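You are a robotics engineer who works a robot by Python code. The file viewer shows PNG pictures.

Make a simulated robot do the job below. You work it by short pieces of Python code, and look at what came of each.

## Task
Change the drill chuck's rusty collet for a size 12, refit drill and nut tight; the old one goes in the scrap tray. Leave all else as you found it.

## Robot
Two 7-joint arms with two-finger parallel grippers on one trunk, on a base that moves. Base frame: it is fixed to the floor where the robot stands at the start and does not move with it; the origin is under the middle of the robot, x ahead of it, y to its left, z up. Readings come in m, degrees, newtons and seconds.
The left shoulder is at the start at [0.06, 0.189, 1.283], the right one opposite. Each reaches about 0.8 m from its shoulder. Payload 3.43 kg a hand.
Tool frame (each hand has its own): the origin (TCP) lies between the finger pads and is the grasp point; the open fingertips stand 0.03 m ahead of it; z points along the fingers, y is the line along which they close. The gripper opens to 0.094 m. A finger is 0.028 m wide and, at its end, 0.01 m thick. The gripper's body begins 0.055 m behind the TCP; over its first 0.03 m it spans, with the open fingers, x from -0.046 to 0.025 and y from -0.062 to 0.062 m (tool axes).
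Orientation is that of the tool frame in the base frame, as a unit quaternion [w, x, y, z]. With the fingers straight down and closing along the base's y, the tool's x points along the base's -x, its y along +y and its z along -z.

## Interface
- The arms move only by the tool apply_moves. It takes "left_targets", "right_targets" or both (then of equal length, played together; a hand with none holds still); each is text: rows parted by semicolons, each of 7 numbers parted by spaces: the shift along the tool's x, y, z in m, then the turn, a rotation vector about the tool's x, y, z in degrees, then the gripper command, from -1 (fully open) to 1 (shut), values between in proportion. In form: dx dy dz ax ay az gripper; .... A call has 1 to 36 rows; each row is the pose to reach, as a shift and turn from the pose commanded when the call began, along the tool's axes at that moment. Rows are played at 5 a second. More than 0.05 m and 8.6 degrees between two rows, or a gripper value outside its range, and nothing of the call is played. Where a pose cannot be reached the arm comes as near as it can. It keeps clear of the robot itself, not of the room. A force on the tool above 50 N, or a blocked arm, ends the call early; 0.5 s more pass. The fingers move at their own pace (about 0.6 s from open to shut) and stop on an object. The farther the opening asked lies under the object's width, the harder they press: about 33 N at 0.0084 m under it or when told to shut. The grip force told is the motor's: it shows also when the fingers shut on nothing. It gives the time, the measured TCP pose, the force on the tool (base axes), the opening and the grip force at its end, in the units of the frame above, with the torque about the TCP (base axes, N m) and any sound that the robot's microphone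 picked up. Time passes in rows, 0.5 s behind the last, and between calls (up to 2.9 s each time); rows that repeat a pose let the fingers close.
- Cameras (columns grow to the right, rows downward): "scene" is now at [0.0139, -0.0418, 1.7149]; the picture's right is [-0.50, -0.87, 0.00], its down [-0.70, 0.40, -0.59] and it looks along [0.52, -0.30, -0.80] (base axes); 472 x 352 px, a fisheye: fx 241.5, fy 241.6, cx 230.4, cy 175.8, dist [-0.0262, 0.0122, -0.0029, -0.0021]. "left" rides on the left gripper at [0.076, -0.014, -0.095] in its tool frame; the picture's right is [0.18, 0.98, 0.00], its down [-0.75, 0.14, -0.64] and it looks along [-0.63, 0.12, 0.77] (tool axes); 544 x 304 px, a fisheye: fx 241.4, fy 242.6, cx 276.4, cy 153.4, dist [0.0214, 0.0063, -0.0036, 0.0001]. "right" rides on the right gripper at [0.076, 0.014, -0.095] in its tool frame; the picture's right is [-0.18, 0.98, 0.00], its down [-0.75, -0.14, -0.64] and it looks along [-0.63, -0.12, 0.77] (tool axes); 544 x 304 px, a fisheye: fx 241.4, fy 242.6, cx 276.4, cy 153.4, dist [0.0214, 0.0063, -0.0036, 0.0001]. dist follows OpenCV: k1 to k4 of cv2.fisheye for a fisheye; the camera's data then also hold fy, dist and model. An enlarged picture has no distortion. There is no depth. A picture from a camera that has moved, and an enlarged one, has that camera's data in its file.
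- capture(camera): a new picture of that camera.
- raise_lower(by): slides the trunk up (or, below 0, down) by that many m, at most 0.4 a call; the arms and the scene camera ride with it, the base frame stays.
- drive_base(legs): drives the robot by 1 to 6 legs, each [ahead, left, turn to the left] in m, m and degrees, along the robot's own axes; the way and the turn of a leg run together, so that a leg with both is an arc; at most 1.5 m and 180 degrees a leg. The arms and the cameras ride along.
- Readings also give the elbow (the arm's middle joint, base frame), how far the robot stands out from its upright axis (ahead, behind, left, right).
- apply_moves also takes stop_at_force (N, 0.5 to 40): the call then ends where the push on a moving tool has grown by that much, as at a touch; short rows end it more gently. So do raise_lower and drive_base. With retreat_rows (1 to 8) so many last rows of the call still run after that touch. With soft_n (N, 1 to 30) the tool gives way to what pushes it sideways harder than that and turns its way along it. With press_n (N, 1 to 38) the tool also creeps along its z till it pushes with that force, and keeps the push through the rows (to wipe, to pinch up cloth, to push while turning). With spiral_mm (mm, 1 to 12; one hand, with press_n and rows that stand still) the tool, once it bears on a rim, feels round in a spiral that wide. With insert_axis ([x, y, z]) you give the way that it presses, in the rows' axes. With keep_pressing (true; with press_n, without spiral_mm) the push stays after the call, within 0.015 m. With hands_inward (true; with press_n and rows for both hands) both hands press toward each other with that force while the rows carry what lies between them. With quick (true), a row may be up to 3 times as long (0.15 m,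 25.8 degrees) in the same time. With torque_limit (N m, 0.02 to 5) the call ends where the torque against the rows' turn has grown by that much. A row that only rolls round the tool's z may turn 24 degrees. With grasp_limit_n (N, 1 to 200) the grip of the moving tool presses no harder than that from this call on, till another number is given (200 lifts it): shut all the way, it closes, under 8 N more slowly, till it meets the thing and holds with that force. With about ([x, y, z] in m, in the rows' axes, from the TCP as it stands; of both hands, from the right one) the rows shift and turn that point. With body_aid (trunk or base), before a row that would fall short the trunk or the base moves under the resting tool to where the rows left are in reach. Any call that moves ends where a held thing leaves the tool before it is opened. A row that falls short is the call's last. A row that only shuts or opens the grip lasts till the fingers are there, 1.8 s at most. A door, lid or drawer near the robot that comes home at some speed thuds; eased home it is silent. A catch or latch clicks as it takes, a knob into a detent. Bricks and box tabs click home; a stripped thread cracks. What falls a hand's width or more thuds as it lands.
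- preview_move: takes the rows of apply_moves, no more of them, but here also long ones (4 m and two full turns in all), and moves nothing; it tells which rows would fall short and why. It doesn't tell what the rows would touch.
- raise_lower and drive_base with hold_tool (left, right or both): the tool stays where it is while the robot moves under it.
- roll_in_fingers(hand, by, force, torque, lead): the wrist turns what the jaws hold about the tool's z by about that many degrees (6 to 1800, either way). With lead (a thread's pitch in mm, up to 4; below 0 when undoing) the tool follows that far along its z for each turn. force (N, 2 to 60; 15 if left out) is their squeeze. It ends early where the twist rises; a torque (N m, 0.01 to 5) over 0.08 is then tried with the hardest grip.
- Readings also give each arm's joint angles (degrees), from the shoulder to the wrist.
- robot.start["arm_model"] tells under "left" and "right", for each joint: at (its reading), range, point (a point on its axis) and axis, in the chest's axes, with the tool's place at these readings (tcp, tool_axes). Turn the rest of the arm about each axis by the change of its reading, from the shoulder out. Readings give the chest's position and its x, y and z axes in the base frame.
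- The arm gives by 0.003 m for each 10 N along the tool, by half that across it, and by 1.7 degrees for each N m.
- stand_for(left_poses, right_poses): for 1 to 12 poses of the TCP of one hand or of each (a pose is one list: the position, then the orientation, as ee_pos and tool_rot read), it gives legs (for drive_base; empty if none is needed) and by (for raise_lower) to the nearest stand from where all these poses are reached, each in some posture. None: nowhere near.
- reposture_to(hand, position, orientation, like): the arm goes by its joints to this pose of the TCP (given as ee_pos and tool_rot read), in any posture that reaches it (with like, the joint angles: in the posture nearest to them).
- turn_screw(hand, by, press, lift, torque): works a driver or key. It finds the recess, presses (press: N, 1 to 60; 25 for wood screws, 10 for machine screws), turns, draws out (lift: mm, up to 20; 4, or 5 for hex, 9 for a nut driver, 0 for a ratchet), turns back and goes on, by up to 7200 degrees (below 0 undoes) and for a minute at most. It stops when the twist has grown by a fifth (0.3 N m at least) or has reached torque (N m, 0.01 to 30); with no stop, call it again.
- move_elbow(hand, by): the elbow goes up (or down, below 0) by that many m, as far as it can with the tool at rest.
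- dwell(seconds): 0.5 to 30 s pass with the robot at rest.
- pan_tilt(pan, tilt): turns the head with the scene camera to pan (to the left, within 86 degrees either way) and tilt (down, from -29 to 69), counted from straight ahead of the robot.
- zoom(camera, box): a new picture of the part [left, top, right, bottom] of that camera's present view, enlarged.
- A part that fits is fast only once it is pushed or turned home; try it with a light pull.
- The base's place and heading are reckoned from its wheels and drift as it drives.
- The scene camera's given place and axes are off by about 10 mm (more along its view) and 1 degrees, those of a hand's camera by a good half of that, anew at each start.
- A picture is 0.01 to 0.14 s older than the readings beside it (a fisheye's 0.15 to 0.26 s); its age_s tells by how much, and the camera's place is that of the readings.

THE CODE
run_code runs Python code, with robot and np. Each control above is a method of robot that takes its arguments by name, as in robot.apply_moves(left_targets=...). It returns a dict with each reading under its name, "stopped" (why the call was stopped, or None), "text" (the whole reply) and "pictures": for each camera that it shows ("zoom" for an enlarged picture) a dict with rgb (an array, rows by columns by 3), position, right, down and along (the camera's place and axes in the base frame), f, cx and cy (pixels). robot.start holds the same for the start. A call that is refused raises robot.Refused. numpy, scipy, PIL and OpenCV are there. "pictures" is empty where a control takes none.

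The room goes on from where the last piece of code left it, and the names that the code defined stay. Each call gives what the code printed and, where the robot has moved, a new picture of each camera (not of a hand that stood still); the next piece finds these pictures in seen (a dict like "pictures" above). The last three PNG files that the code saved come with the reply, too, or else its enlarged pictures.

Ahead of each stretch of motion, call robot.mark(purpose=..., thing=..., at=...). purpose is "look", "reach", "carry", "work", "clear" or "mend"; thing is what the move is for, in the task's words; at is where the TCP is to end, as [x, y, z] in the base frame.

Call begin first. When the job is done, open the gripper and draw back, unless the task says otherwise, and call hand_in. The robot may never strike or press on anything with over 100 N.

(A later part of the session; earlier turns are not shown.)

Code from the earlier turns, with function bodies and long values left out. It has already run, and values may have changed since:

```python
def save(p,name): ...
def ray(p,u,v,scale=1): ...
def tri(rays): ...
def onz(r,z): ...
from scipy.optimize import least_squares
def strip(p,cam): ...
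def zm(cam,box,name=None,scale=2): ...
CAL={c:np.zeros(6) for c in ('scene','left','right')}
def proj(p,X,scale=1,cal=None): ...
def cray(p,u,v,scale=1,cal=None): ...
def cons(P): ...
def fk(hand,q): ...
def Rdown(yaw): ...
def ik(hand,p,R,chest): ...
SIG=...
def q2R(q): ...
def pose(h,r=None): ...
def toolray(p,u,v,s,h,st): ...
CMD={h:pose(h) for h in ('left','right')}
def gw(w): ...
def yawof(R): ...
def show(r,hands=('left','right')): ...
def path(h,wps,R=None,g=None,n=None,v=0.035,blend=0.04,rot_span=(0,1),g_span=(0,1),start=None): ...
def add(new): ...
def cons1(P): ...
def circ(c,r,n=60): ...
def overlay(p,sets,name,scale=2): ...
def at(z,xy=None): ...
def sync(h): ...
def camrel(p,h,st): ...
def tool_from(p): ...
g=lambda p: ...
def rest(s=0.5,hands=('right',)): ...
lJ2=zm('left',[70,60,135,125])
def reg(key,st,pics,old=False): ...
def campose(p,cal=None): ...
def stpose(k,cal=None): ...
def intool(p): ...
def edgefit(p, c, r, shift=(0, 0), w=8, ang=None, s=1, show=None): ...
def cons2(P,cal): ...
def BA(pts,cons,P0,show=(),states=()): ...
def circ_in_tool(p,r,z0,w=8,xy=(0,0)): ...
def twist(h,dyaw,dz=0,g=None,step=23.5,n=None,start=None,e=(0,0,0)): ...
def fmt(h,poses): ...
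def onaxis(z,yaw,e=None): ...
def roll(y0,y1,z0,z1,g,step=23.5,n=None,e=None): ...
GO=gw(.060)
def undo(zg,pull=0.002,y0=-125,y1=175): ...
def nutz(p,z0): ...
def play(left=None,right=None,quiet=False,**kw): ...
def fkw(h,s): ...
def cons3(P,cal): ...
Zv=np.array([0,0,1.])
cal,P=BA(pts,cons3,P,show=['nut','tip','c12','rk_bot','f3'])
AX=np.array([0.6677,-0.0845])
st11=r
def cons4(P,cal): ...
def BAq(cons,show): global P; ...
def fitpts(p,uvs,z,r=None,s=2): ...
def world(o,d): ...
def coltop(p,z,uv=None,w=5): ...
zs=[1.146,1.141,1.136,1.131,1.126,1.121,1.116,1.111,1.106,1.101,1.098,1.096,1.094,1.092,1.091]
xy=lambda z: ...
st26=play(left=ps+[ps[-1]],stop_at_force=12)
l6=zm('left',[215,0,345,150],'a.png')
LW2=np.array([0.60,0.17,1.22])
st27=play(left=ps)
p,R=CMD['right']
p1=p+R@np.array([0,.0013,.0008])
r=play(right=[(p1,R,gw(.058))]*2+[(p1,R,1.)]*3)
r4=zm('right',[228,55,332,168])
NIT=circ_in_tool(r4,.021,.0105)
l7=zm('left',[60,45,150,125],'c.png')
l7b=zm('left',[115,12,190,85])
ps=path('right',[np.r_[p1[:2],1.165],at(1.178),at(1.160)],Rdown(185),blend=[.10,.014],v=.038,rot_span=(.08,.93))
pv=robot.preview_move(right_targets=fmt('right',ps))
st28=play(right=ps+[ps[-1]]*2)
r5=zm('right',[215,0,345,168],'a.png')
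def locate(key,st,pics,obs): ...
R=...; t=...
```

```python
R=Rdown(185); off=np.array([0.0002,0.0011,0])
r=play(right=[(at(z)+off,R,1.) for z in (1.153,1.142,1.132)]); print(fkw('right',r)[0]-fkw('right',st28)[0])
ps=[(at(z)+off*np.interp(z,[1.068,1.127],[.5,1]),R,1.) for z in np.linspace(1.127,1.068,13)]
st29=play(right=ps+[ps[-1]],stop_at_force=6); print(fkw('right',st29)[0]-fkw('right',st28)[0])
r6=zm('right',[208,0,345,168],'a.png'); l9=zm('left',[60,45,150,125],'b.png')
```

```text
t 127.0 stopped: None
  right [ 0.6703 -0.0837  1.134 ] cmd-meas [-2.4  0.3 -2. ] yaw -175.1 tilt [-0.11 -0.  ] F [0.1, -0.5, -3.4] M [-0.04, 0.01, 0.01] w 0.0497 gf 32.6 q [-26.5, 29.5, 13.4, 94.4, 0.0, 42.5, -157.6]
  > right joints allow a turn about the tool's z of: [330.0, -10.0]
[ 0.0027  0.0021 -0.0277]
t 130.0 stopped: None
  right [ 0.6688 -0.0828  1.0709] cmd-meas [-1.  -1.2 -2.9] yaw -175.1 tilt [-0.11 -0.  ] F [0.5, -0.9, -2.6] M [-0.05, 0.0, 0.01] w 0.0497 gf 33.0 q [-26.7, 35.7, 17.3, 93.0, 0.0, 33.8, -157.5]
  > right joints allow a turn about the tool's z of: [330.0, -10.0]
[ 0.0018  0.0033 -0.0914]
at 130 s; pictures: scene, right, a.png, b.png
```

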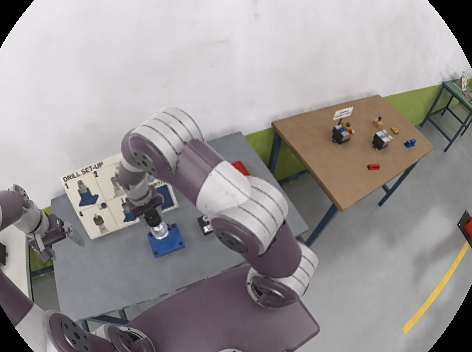

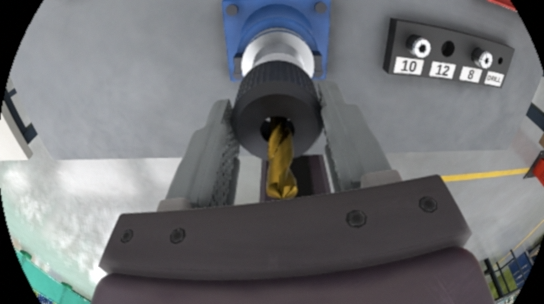

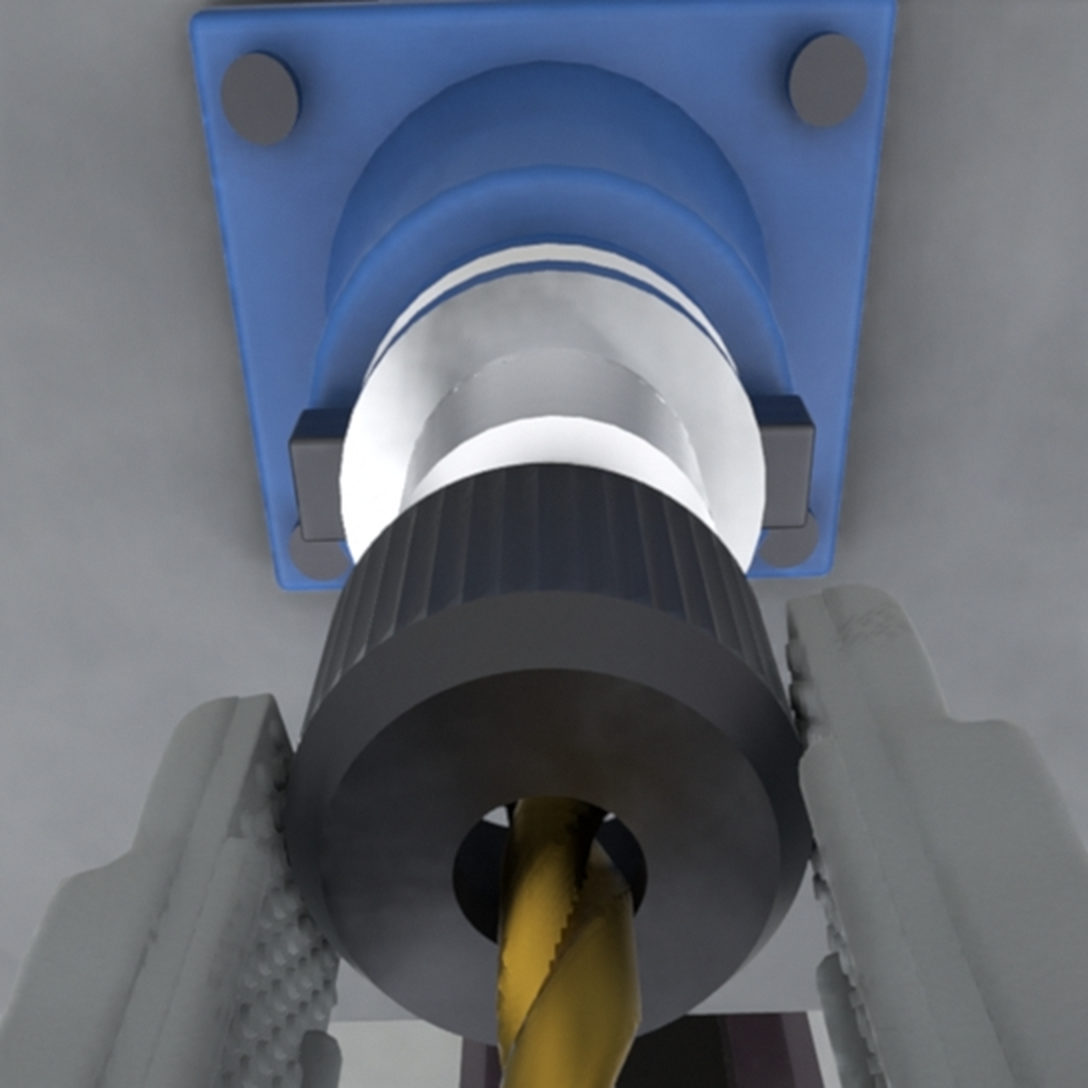

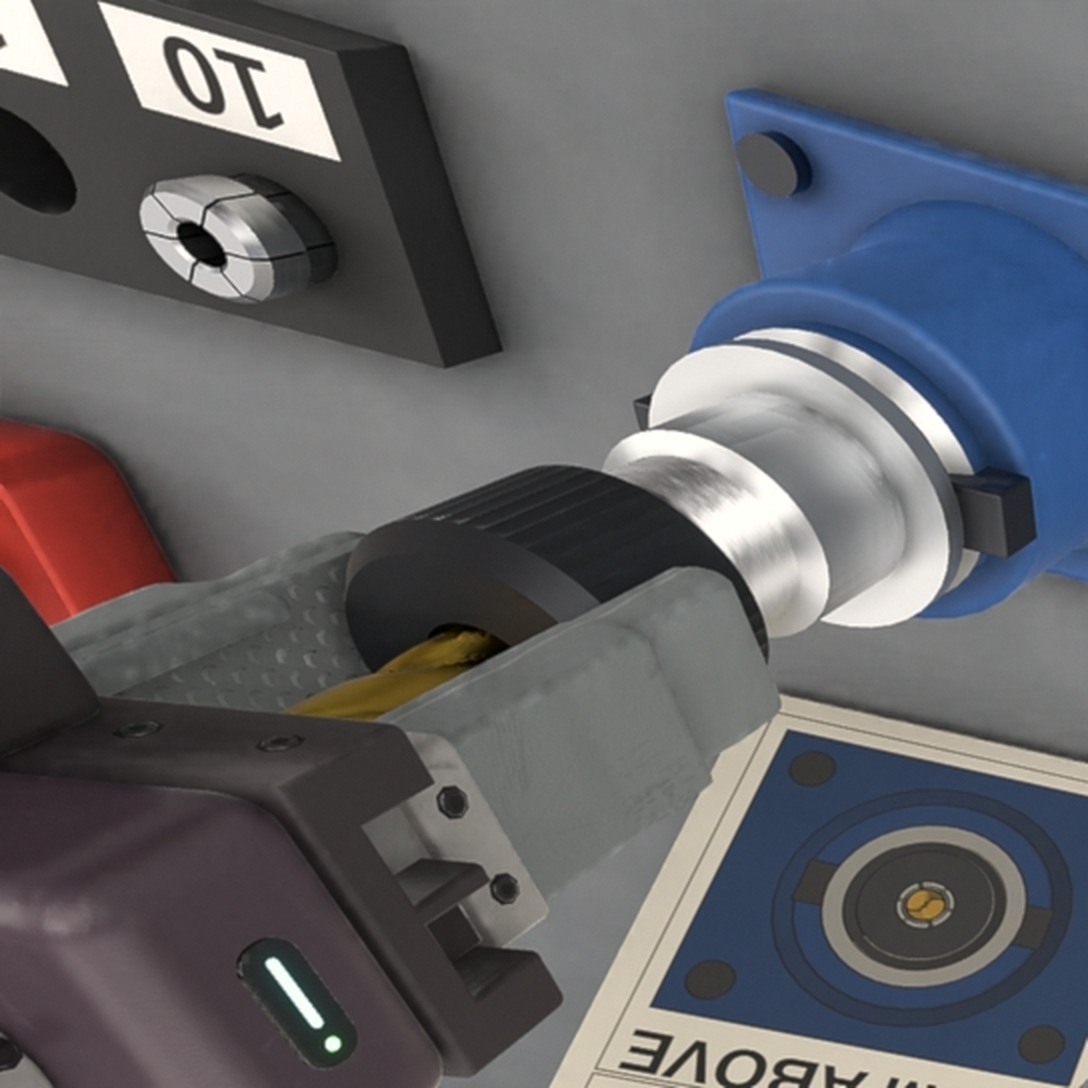

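```python
t,Rt=locate('R10',st29,[r6],[('bFL',r6,259,99),('bFR',r6,829,81),('key2',r6,290,441),('key1',r6,303,540),('key3',r6,814,426),('key4',r6,807,526)])
nit=circ_in_tool(r6,.021,.0098,w=4)[0]; nb=t+Rt@(nit+[0,0,.03]); d=P['nut'][:2]-nb[:2]; print('nut in tool',nit,'offset',d*1000)
def nutz(p,z0,key='L5'):
    p['st']=key; c,rr,uv,n=edgefit(p,np.r_[P['nut'][:2],z0],.021,w=6); o,d=cray(p,*uv)
    x,e=tri([(o,d),(P['nut'],Zv)]); return round(float(x[2]-P['nut'][2])*1000,2),round(float(rr),4),n,e[0]
print(nutz(l9,1.060),'start',nutz(lJ2,1.0393,'L2'))
assert np.linalg.norm(d)<.0025
p,R=CMD['right']; p1=p+np.r_[d*.8,0]; dz=t[2]-p[2]; zs=P['nut'][2]+.006+nit[2]-dz; print('seat cmd z',zs)
ps=[(np.r_[p1[:2],z],R,1.) for z in np.linspace(p[2]-.002,zs-.002,8)]
st30=play(right=ps+[ps[-1]],stop_at_force=10); print(fkw('right',st30)[0]-fkw('right',st29)[0])
r7=zm('right',[208,0,345,168],'a.png'); l10=zm('left',[60,45,150,125],'b.png'); print(nutz(l10,1.0455),circ_in_tool(r7,.021,.0098,w=4))
```

```text
R10 [ 0.6687 -0.0831  1.0715] [-0.07 -0.02] cost 5.7
nut in tool [ 0.0002 -0.0001  0.0097] offset [-0.9794 -1.4269]
(23.44, 0.0212, 41, 0.0008) start (-0.11, 0.0209, 66, 0.0001)
seat cmd z 1.0514762366632433
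t 132.5 stopped: stopped in row 9 (right hand): the force on the tool changed by as much as was asked; the commanded pose now lies on the row's line, as far along as the tool got
  right [ 0.669  -0.0843  1.0549] cmd-meas [-2.  -0.8  0. ] yaw -175.3 tilt [-0.11 -0.  ] F [-2.2, 0.7, -0.1] M [0.04, 0.03, -0.03] w 0.0497 gf 32.8 q [-26.5, 37.4, 18.3, 92.5, 0.2, 31.8, -157.9]
  > right joints allow a turn about the tool's z of: [330.0, -10.0]
  > stopped in row 9 (right hand): the force on the tool changed by as much as was asked; the commanded pose now lies on the row's line, as far along as the tool got
[-0.0012 -0.0018 -0.0166]
(6.01, 0.0209, 38, 0.0001) (array([ 0.0001, -0.0001,  0.0099]), 98)
at 132 s; pictures: scene, right, a.png, b.png
```

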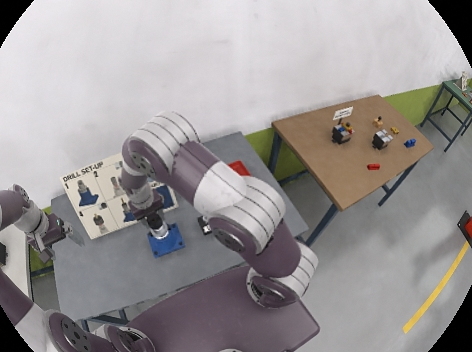

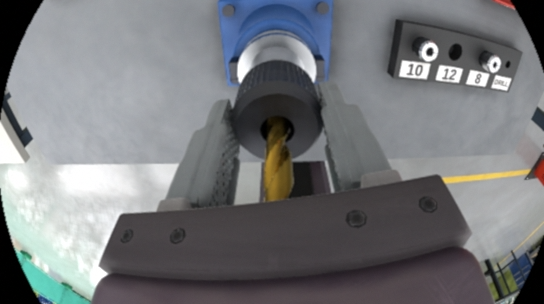

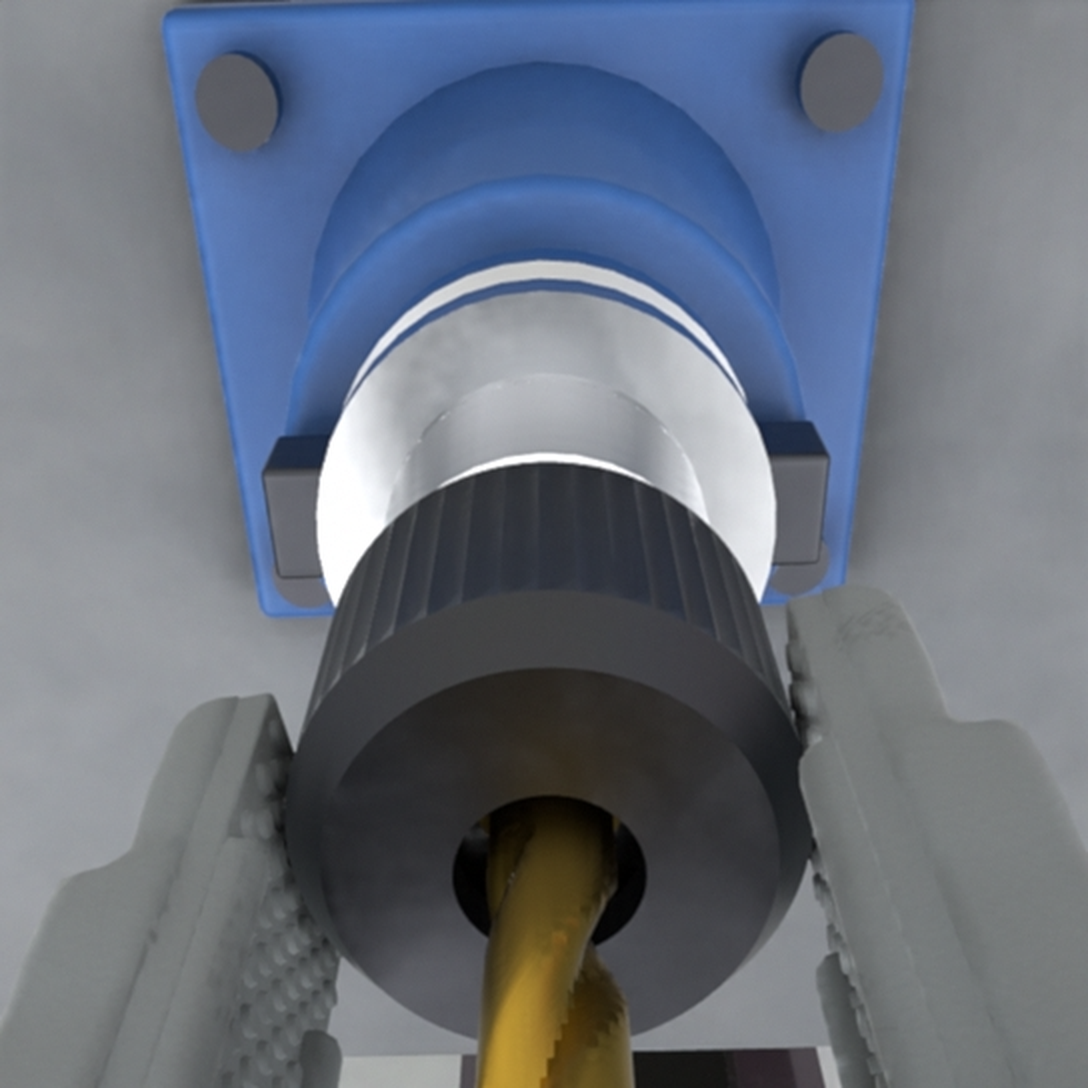

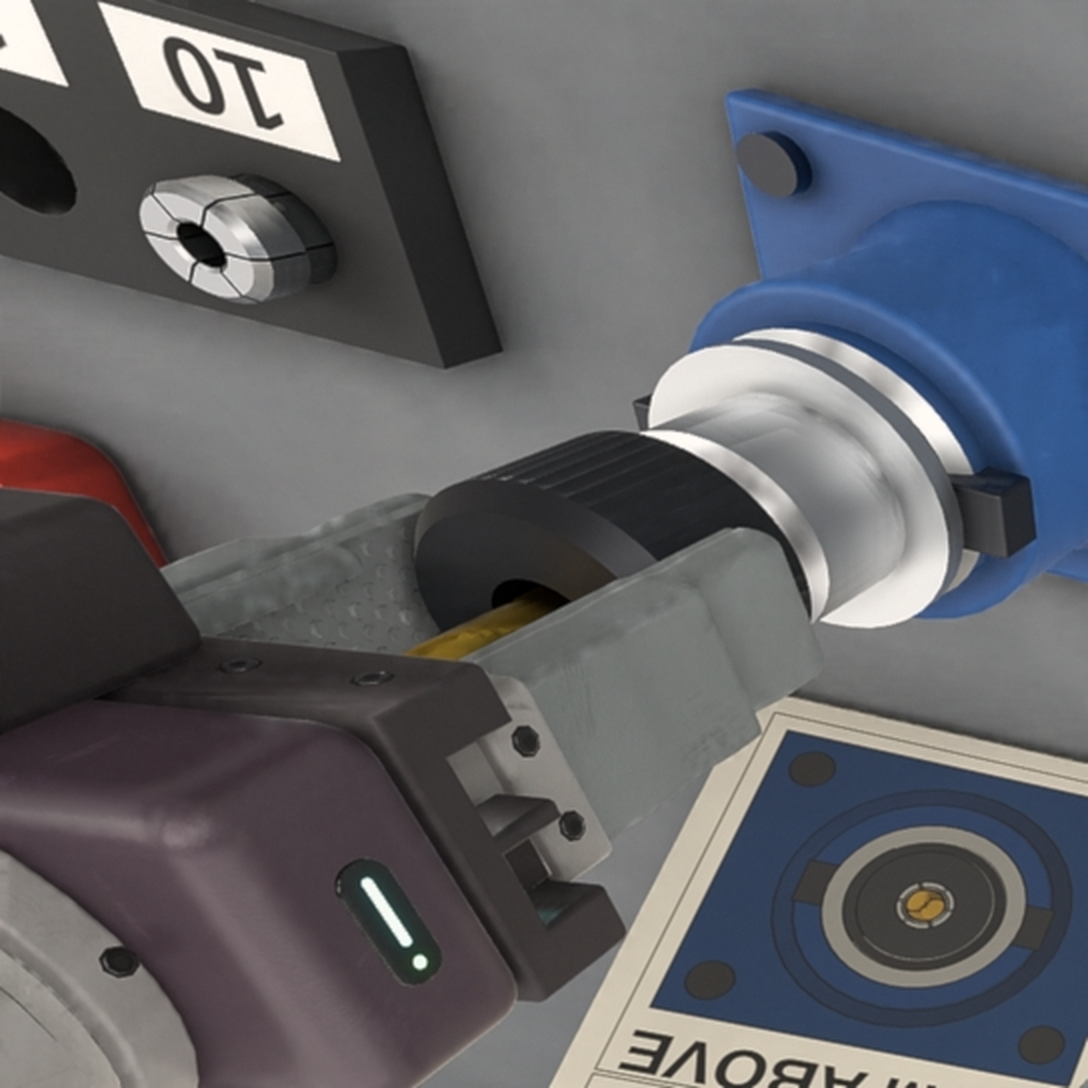

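```python
AXtrue=AX.copy(); AX=CMD['right'][0][:2]+[-0.0002,0.0001]; E=(0,0,0); ZG=CMD['right'][0][2]
robot.mark(purpose='work',thing='nut',at=list(at(ZG-.002)))
ps=roll(185,175,ZG,ZG-.001,1.,n=1)+roll(175,-125,ZG-.001,ZG-.0023,1.)
r=play(right=ps+[ps[-1]]*2,torque_limit=0.35); DONE=310
l10=zm('left',[60,45,150,125],'b.png'); print(nutz(l10,1.044))
r7=zm('right',[208,0,345,168],'a.png'); print(circ_in_tool(r7,.021,.0098,w=4))
```

```text
t 135.7 stopped: None
  right [ 0.6679 -0.0855  1.0547] cmd-meas [-1.1  0.5 -2.1] yaw -125.2 tilt [-0.1  -0.05] F [-2.2, 1.7, -0.9] M [0.04, -0.02, 0.04] w 0.0497 gf 33.2 q [-26.4, 36.2, 21.1, 90.4, 0.1, 32.3, 152.2]
  > right joints allow a turn about the tool's z of: [20.0, -320.0]
(4.84, 0.0209, 51, 0.0001)
(array([ 0.0002, -0.0001,  0.0099]), 85)
at 136 s; pictures: scene, right, b.png, a.png
```

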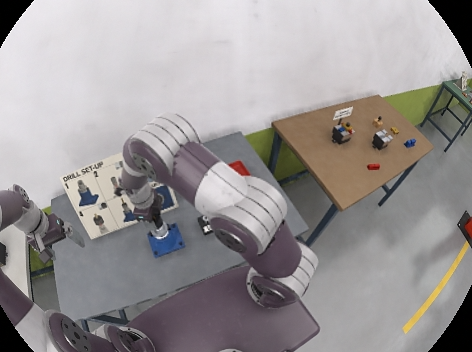

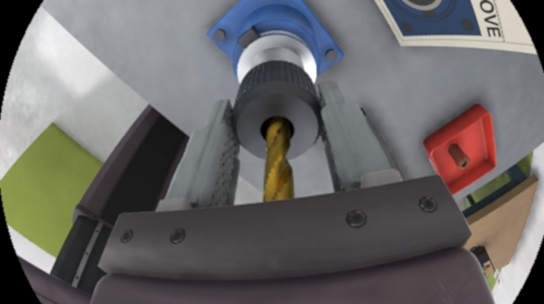

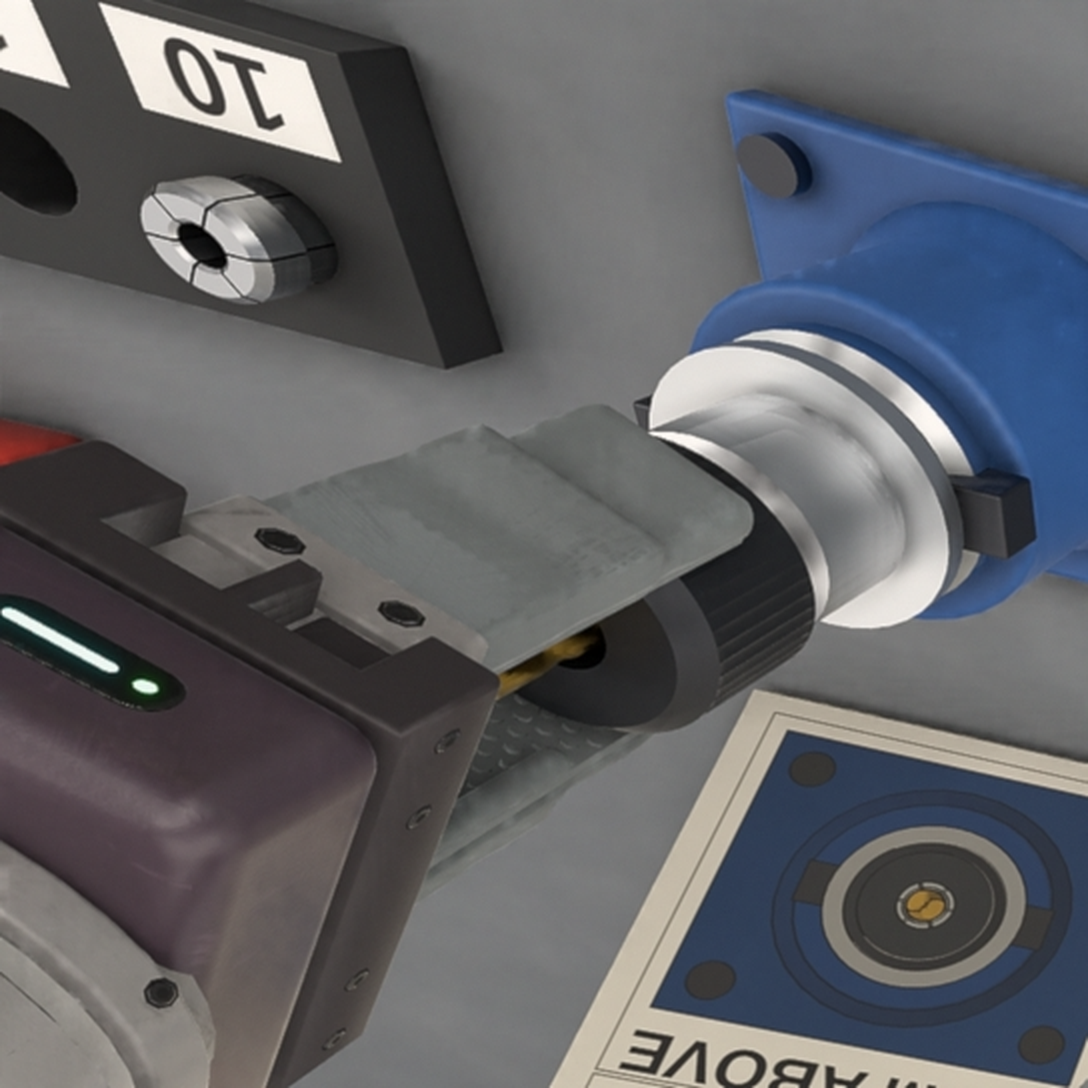

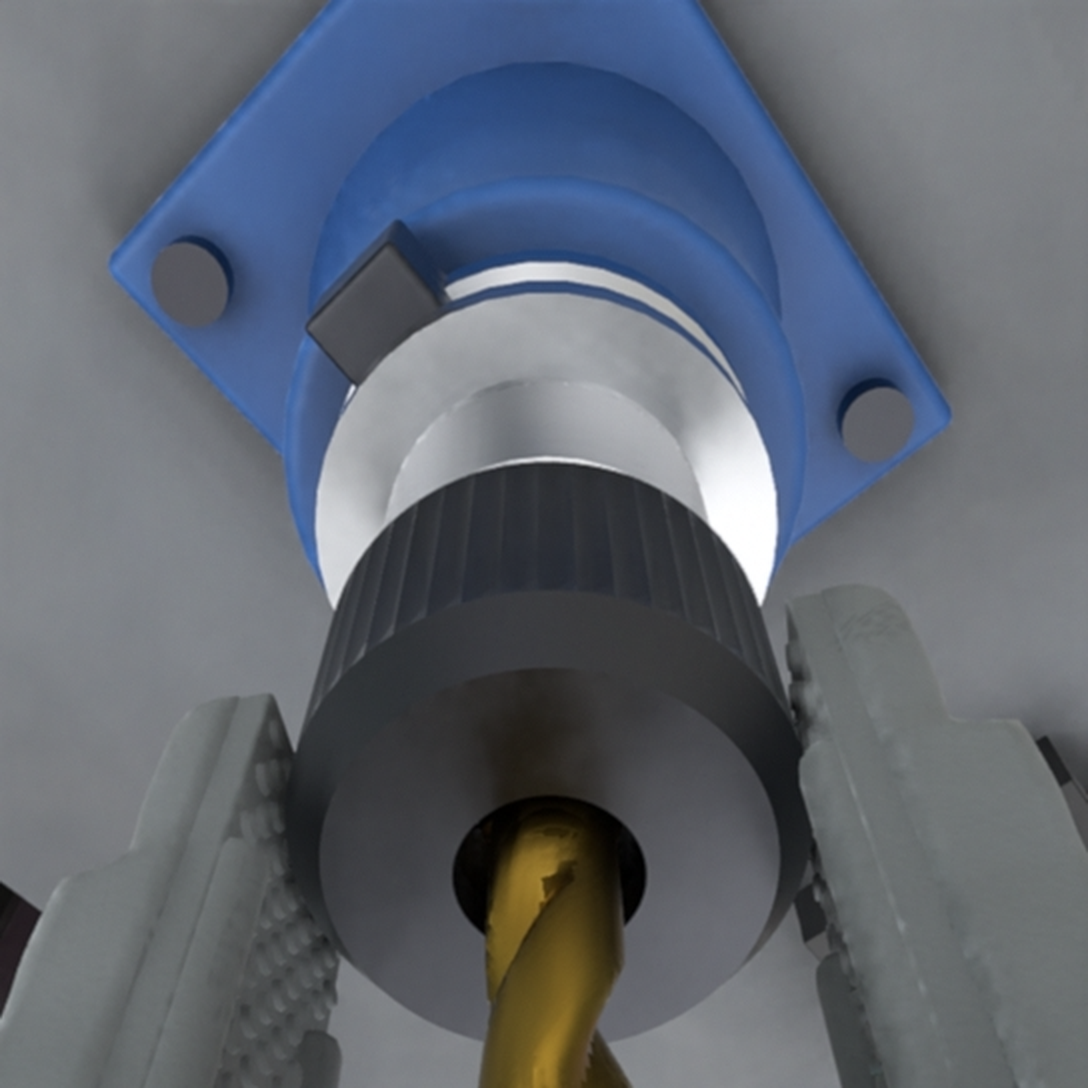

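```python
AX=AX+[-0.0002,0.0002]; ZG=1.0536
def regrip(y0,y1,zg):
    p,R=CMD['right']
    return play(right=[(p,R,GO)]+roll(y0,y1,p[2],zg,GO)+[(*onaxis(zg,y1),GO),(*onaxis(zg,y1),1.)],quiet=True)
for i in range(3):
    r=regrip(-125,185,ZG); assert not r['stopped'] and abs(r['right_grip_width']-.0495)<.002,r['text']
    r=play(right=roll(185,-125,ZG,ZG-.0013,1.),torque_limit=0.35)
    l10=zm('left',[60,45,150,125],'b.png'); DONE+=310; print(DONE,nutz(l10,1.0393+.006-DONE/360*.0015))
    r7=zm('right',[208,0,345,168],'a.png'); print(circ_in_tool(r7,.021,.011+.0013*i,w=6))
    if r['stopped'] or np.linalg.norm(r['right_wrist_force'])>10: break
```

```text
t 143.8 stopped: None
  right [ 0.6687 -0.0844  1.0522] cmd-meas [-2.1 -0.4  0.1] yaw -125.6 tilt [0. 0.] F [0.4, -1.3, -0.5] M [-0.03, -0.02, 0.04] w 0.0495 gf 32.8 q [-26.5, 35.9, 21.9, 90.2, 0.0, 31.8, 152.6]
  > right joints allow a turn about the tool's z of: [20.0, -320.0]
620 (3.32, 0.0211, 54, 0.0002)
(array([ 0.0002, -0.0001,  0.0101]), 91)
t 152.1 stopped: None
  right [ 0.6687 -0.0849  1.0533] cmd-meas [-2.1  0.1 -1. ] yaw -125.3 tilt [0.05 0.15] F [-0.1, -1.1, 2.0] M [0.0, -0.01, -0.01] w 0.0497 gf 33.0 q [-26.5, 35.8, 22.6, 89.6, 0.1, 31.9, 152.4]
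  > right joints allow a turn about the tool's z of: [20.0, -320.0]
930 (1.96, 0.0211, 55, 0.0001)
(array([-0.0001, -0.0001,  0.0114]), 86)
t 160.2 stopped: None
  right [ 0.6699 -0.0843  1.0524] cmd-meas [-3.3 -0.5 -0.1] yaw -125.2 tilt [-0.05 -0.15] F [3.4, -0.6, 2.0] M [-0.02, 0.05, 0.05] w 0.0499 gf 33.0 q [-26.6, 35.4, 23.6, 88.9, 0.0, 32.0, 152.4]
  > right joints allow a turn about the tool's z of: [20.0, -320.0]
1240 (0.74, 0.0209, 48, 0.0)
(array([-0.0009, -0.0001,  0.0127]), 86)
at 160 s; pictures: scene, b.png, a.png
```

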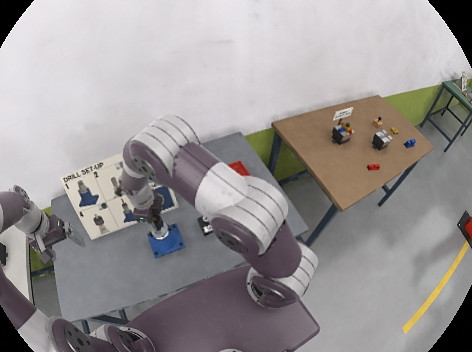

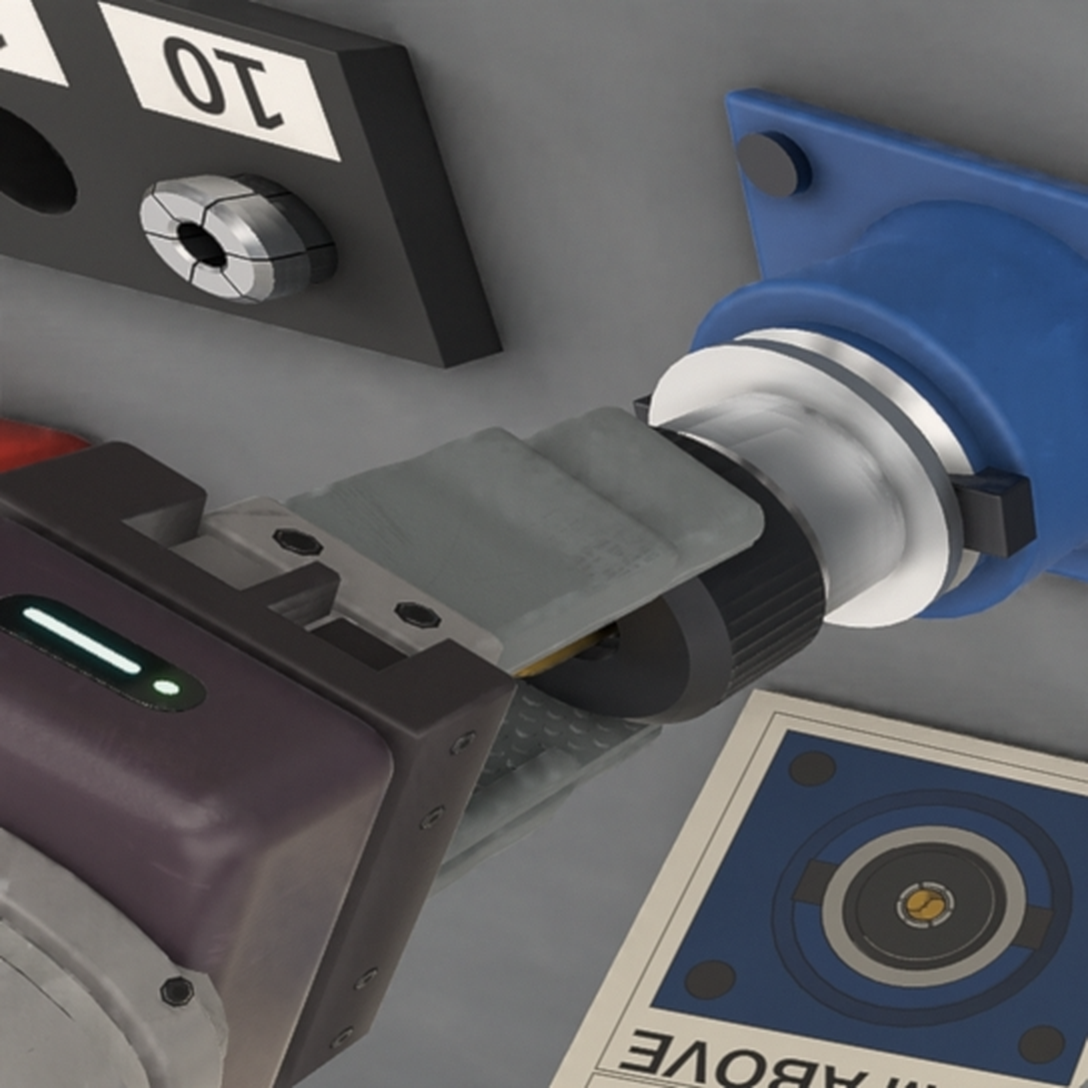

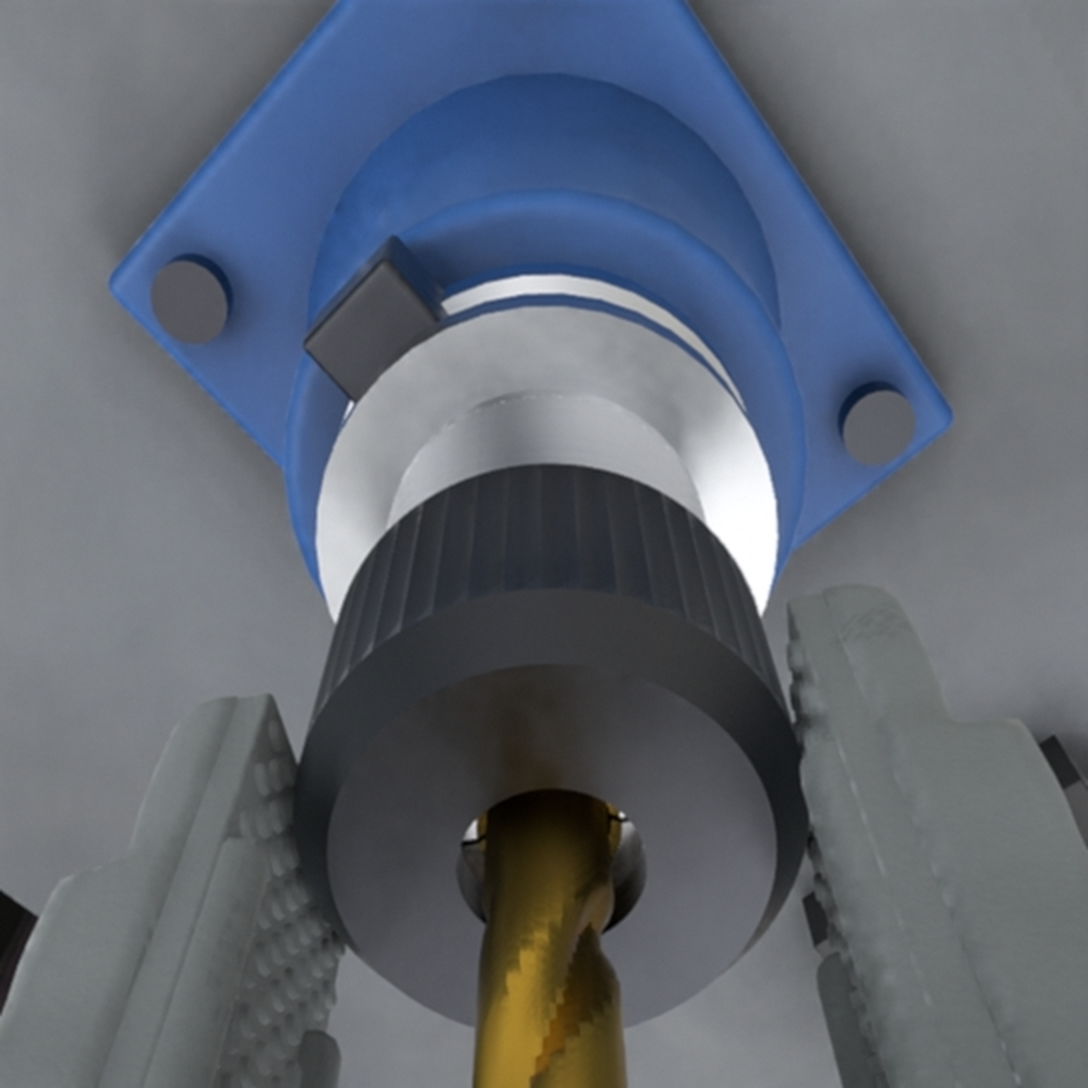

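```python
r=regrip(-125,150,ZG); assert not r['stopped'] and abs(r['right_grip_width']-.0495)<.002,r['text']
ps=roll(150,0,ZG,ZG-.0006,1.)+roll(0,-112,ZG-.0006,ZG-.0011,1.,step=4)
r=play(right=ps,torque_limit=0.6); st31=r
l10=zm('left',[60,45,150,125],'b.png'); print(nutz(l10,1.0393))
r8=zm('right',[228,55,332,168],'a.png'); print(circ_in_tool(r8,.021,.014,w=6))
```

```text
t 171.1 stopped: stopped in row 24 (right hand): the torque grew by the amount asked; the commanded pose is now the measured one
  right [ 0.6673 -0.084   1.0531] cmd-meas [-0.7 -0.8  0. ] yaw -59.4 tilt [-0.1   0.06] F [1.4, 2.7, 0.9] M [0.03, -0.05, -0.1] w 0.0484 gf 31.0 q [-26.6, 34.2, 26.0, 87.3, 0.0, 32.4, 86.6]
  > right joints allow a turn about the tool's z of: [80.0, -250.0]
  > stopped in row 24 (right hand): the torque grew by the amount asked; the commanded pose is now the measured one
(0.08, 0.0209, 92, 0.0001)
(array([-0.0013, -0.0002,  0.0138]), 98)
at 171 s; pictures: scene, right, b.png, a.png
```

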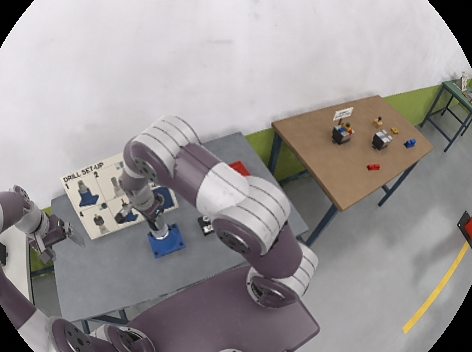

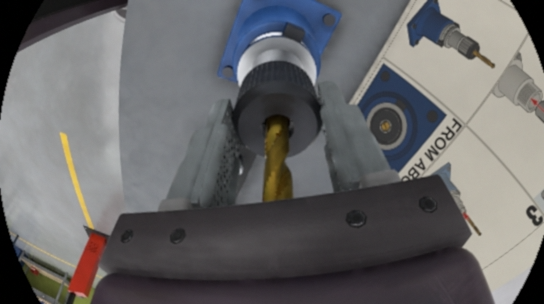

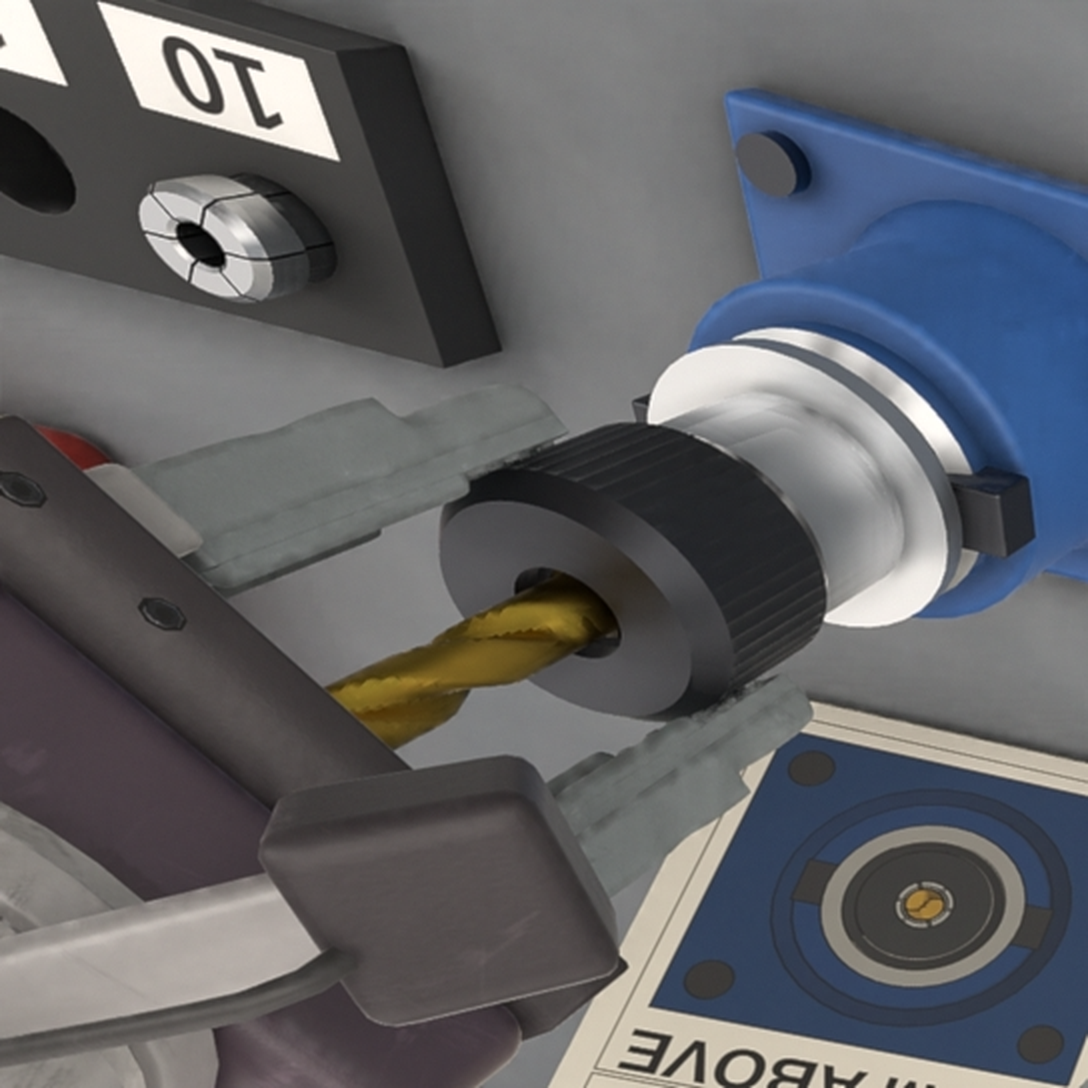

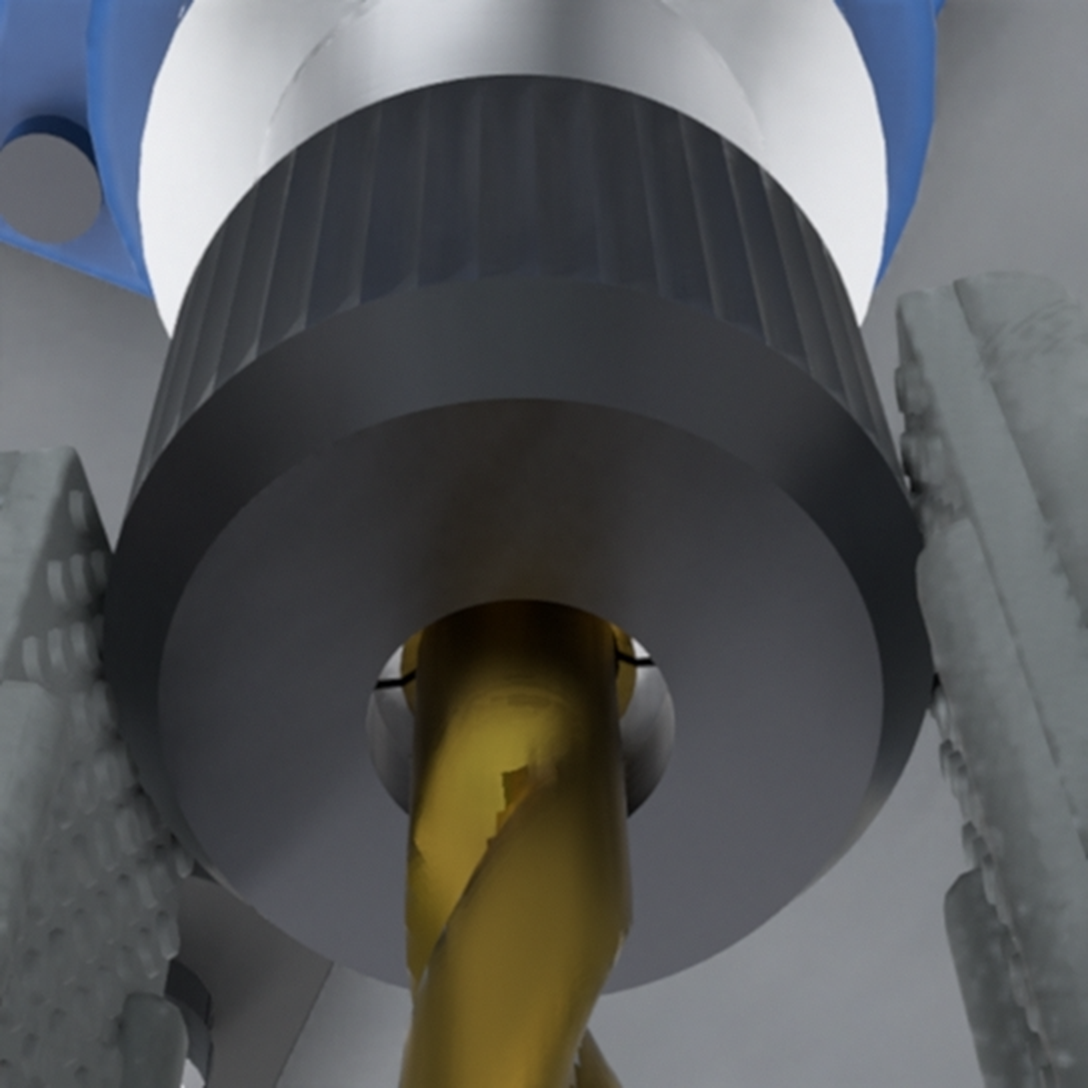

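```python
CMD['right']=(np.r_[AXtrue,1.0531],Rdown(-59.4))
r=play(right=twist('right',-10,n=10),torque_limit=0.9); st32=r
print('turned',r['right_joint angles'][6]-st31['right_joint angles'][6])
l11=zm('left',[60,45,150,125],'b.png'); print(nutz(l11,1.0393))
r9=zm('right',[228,55,332,168],'a.png')
```

```text
t 173.8 stopped: None
  right [ 0.667  -0.0835  1.053 ] cmd-meas [ 0.7 -1.   0.1] yaw -68.2 tilt [0.13 0.19] F [2.1, 0.6, 2.1] M [-0.02, 0.04, 0.54] w 0.0495 gf 33.1 q [-26.6, 34.1, 26.1, 87.3, 0.2, 32.3, 95.3]
  > right joints allow a turn about the tool's z of: [70.0, -260.0]
turned 8.700000000000003
(-0.22, 0.0209, 82, 0.0)
at 174 s; pictures: scene, right, b.png, a.png
```

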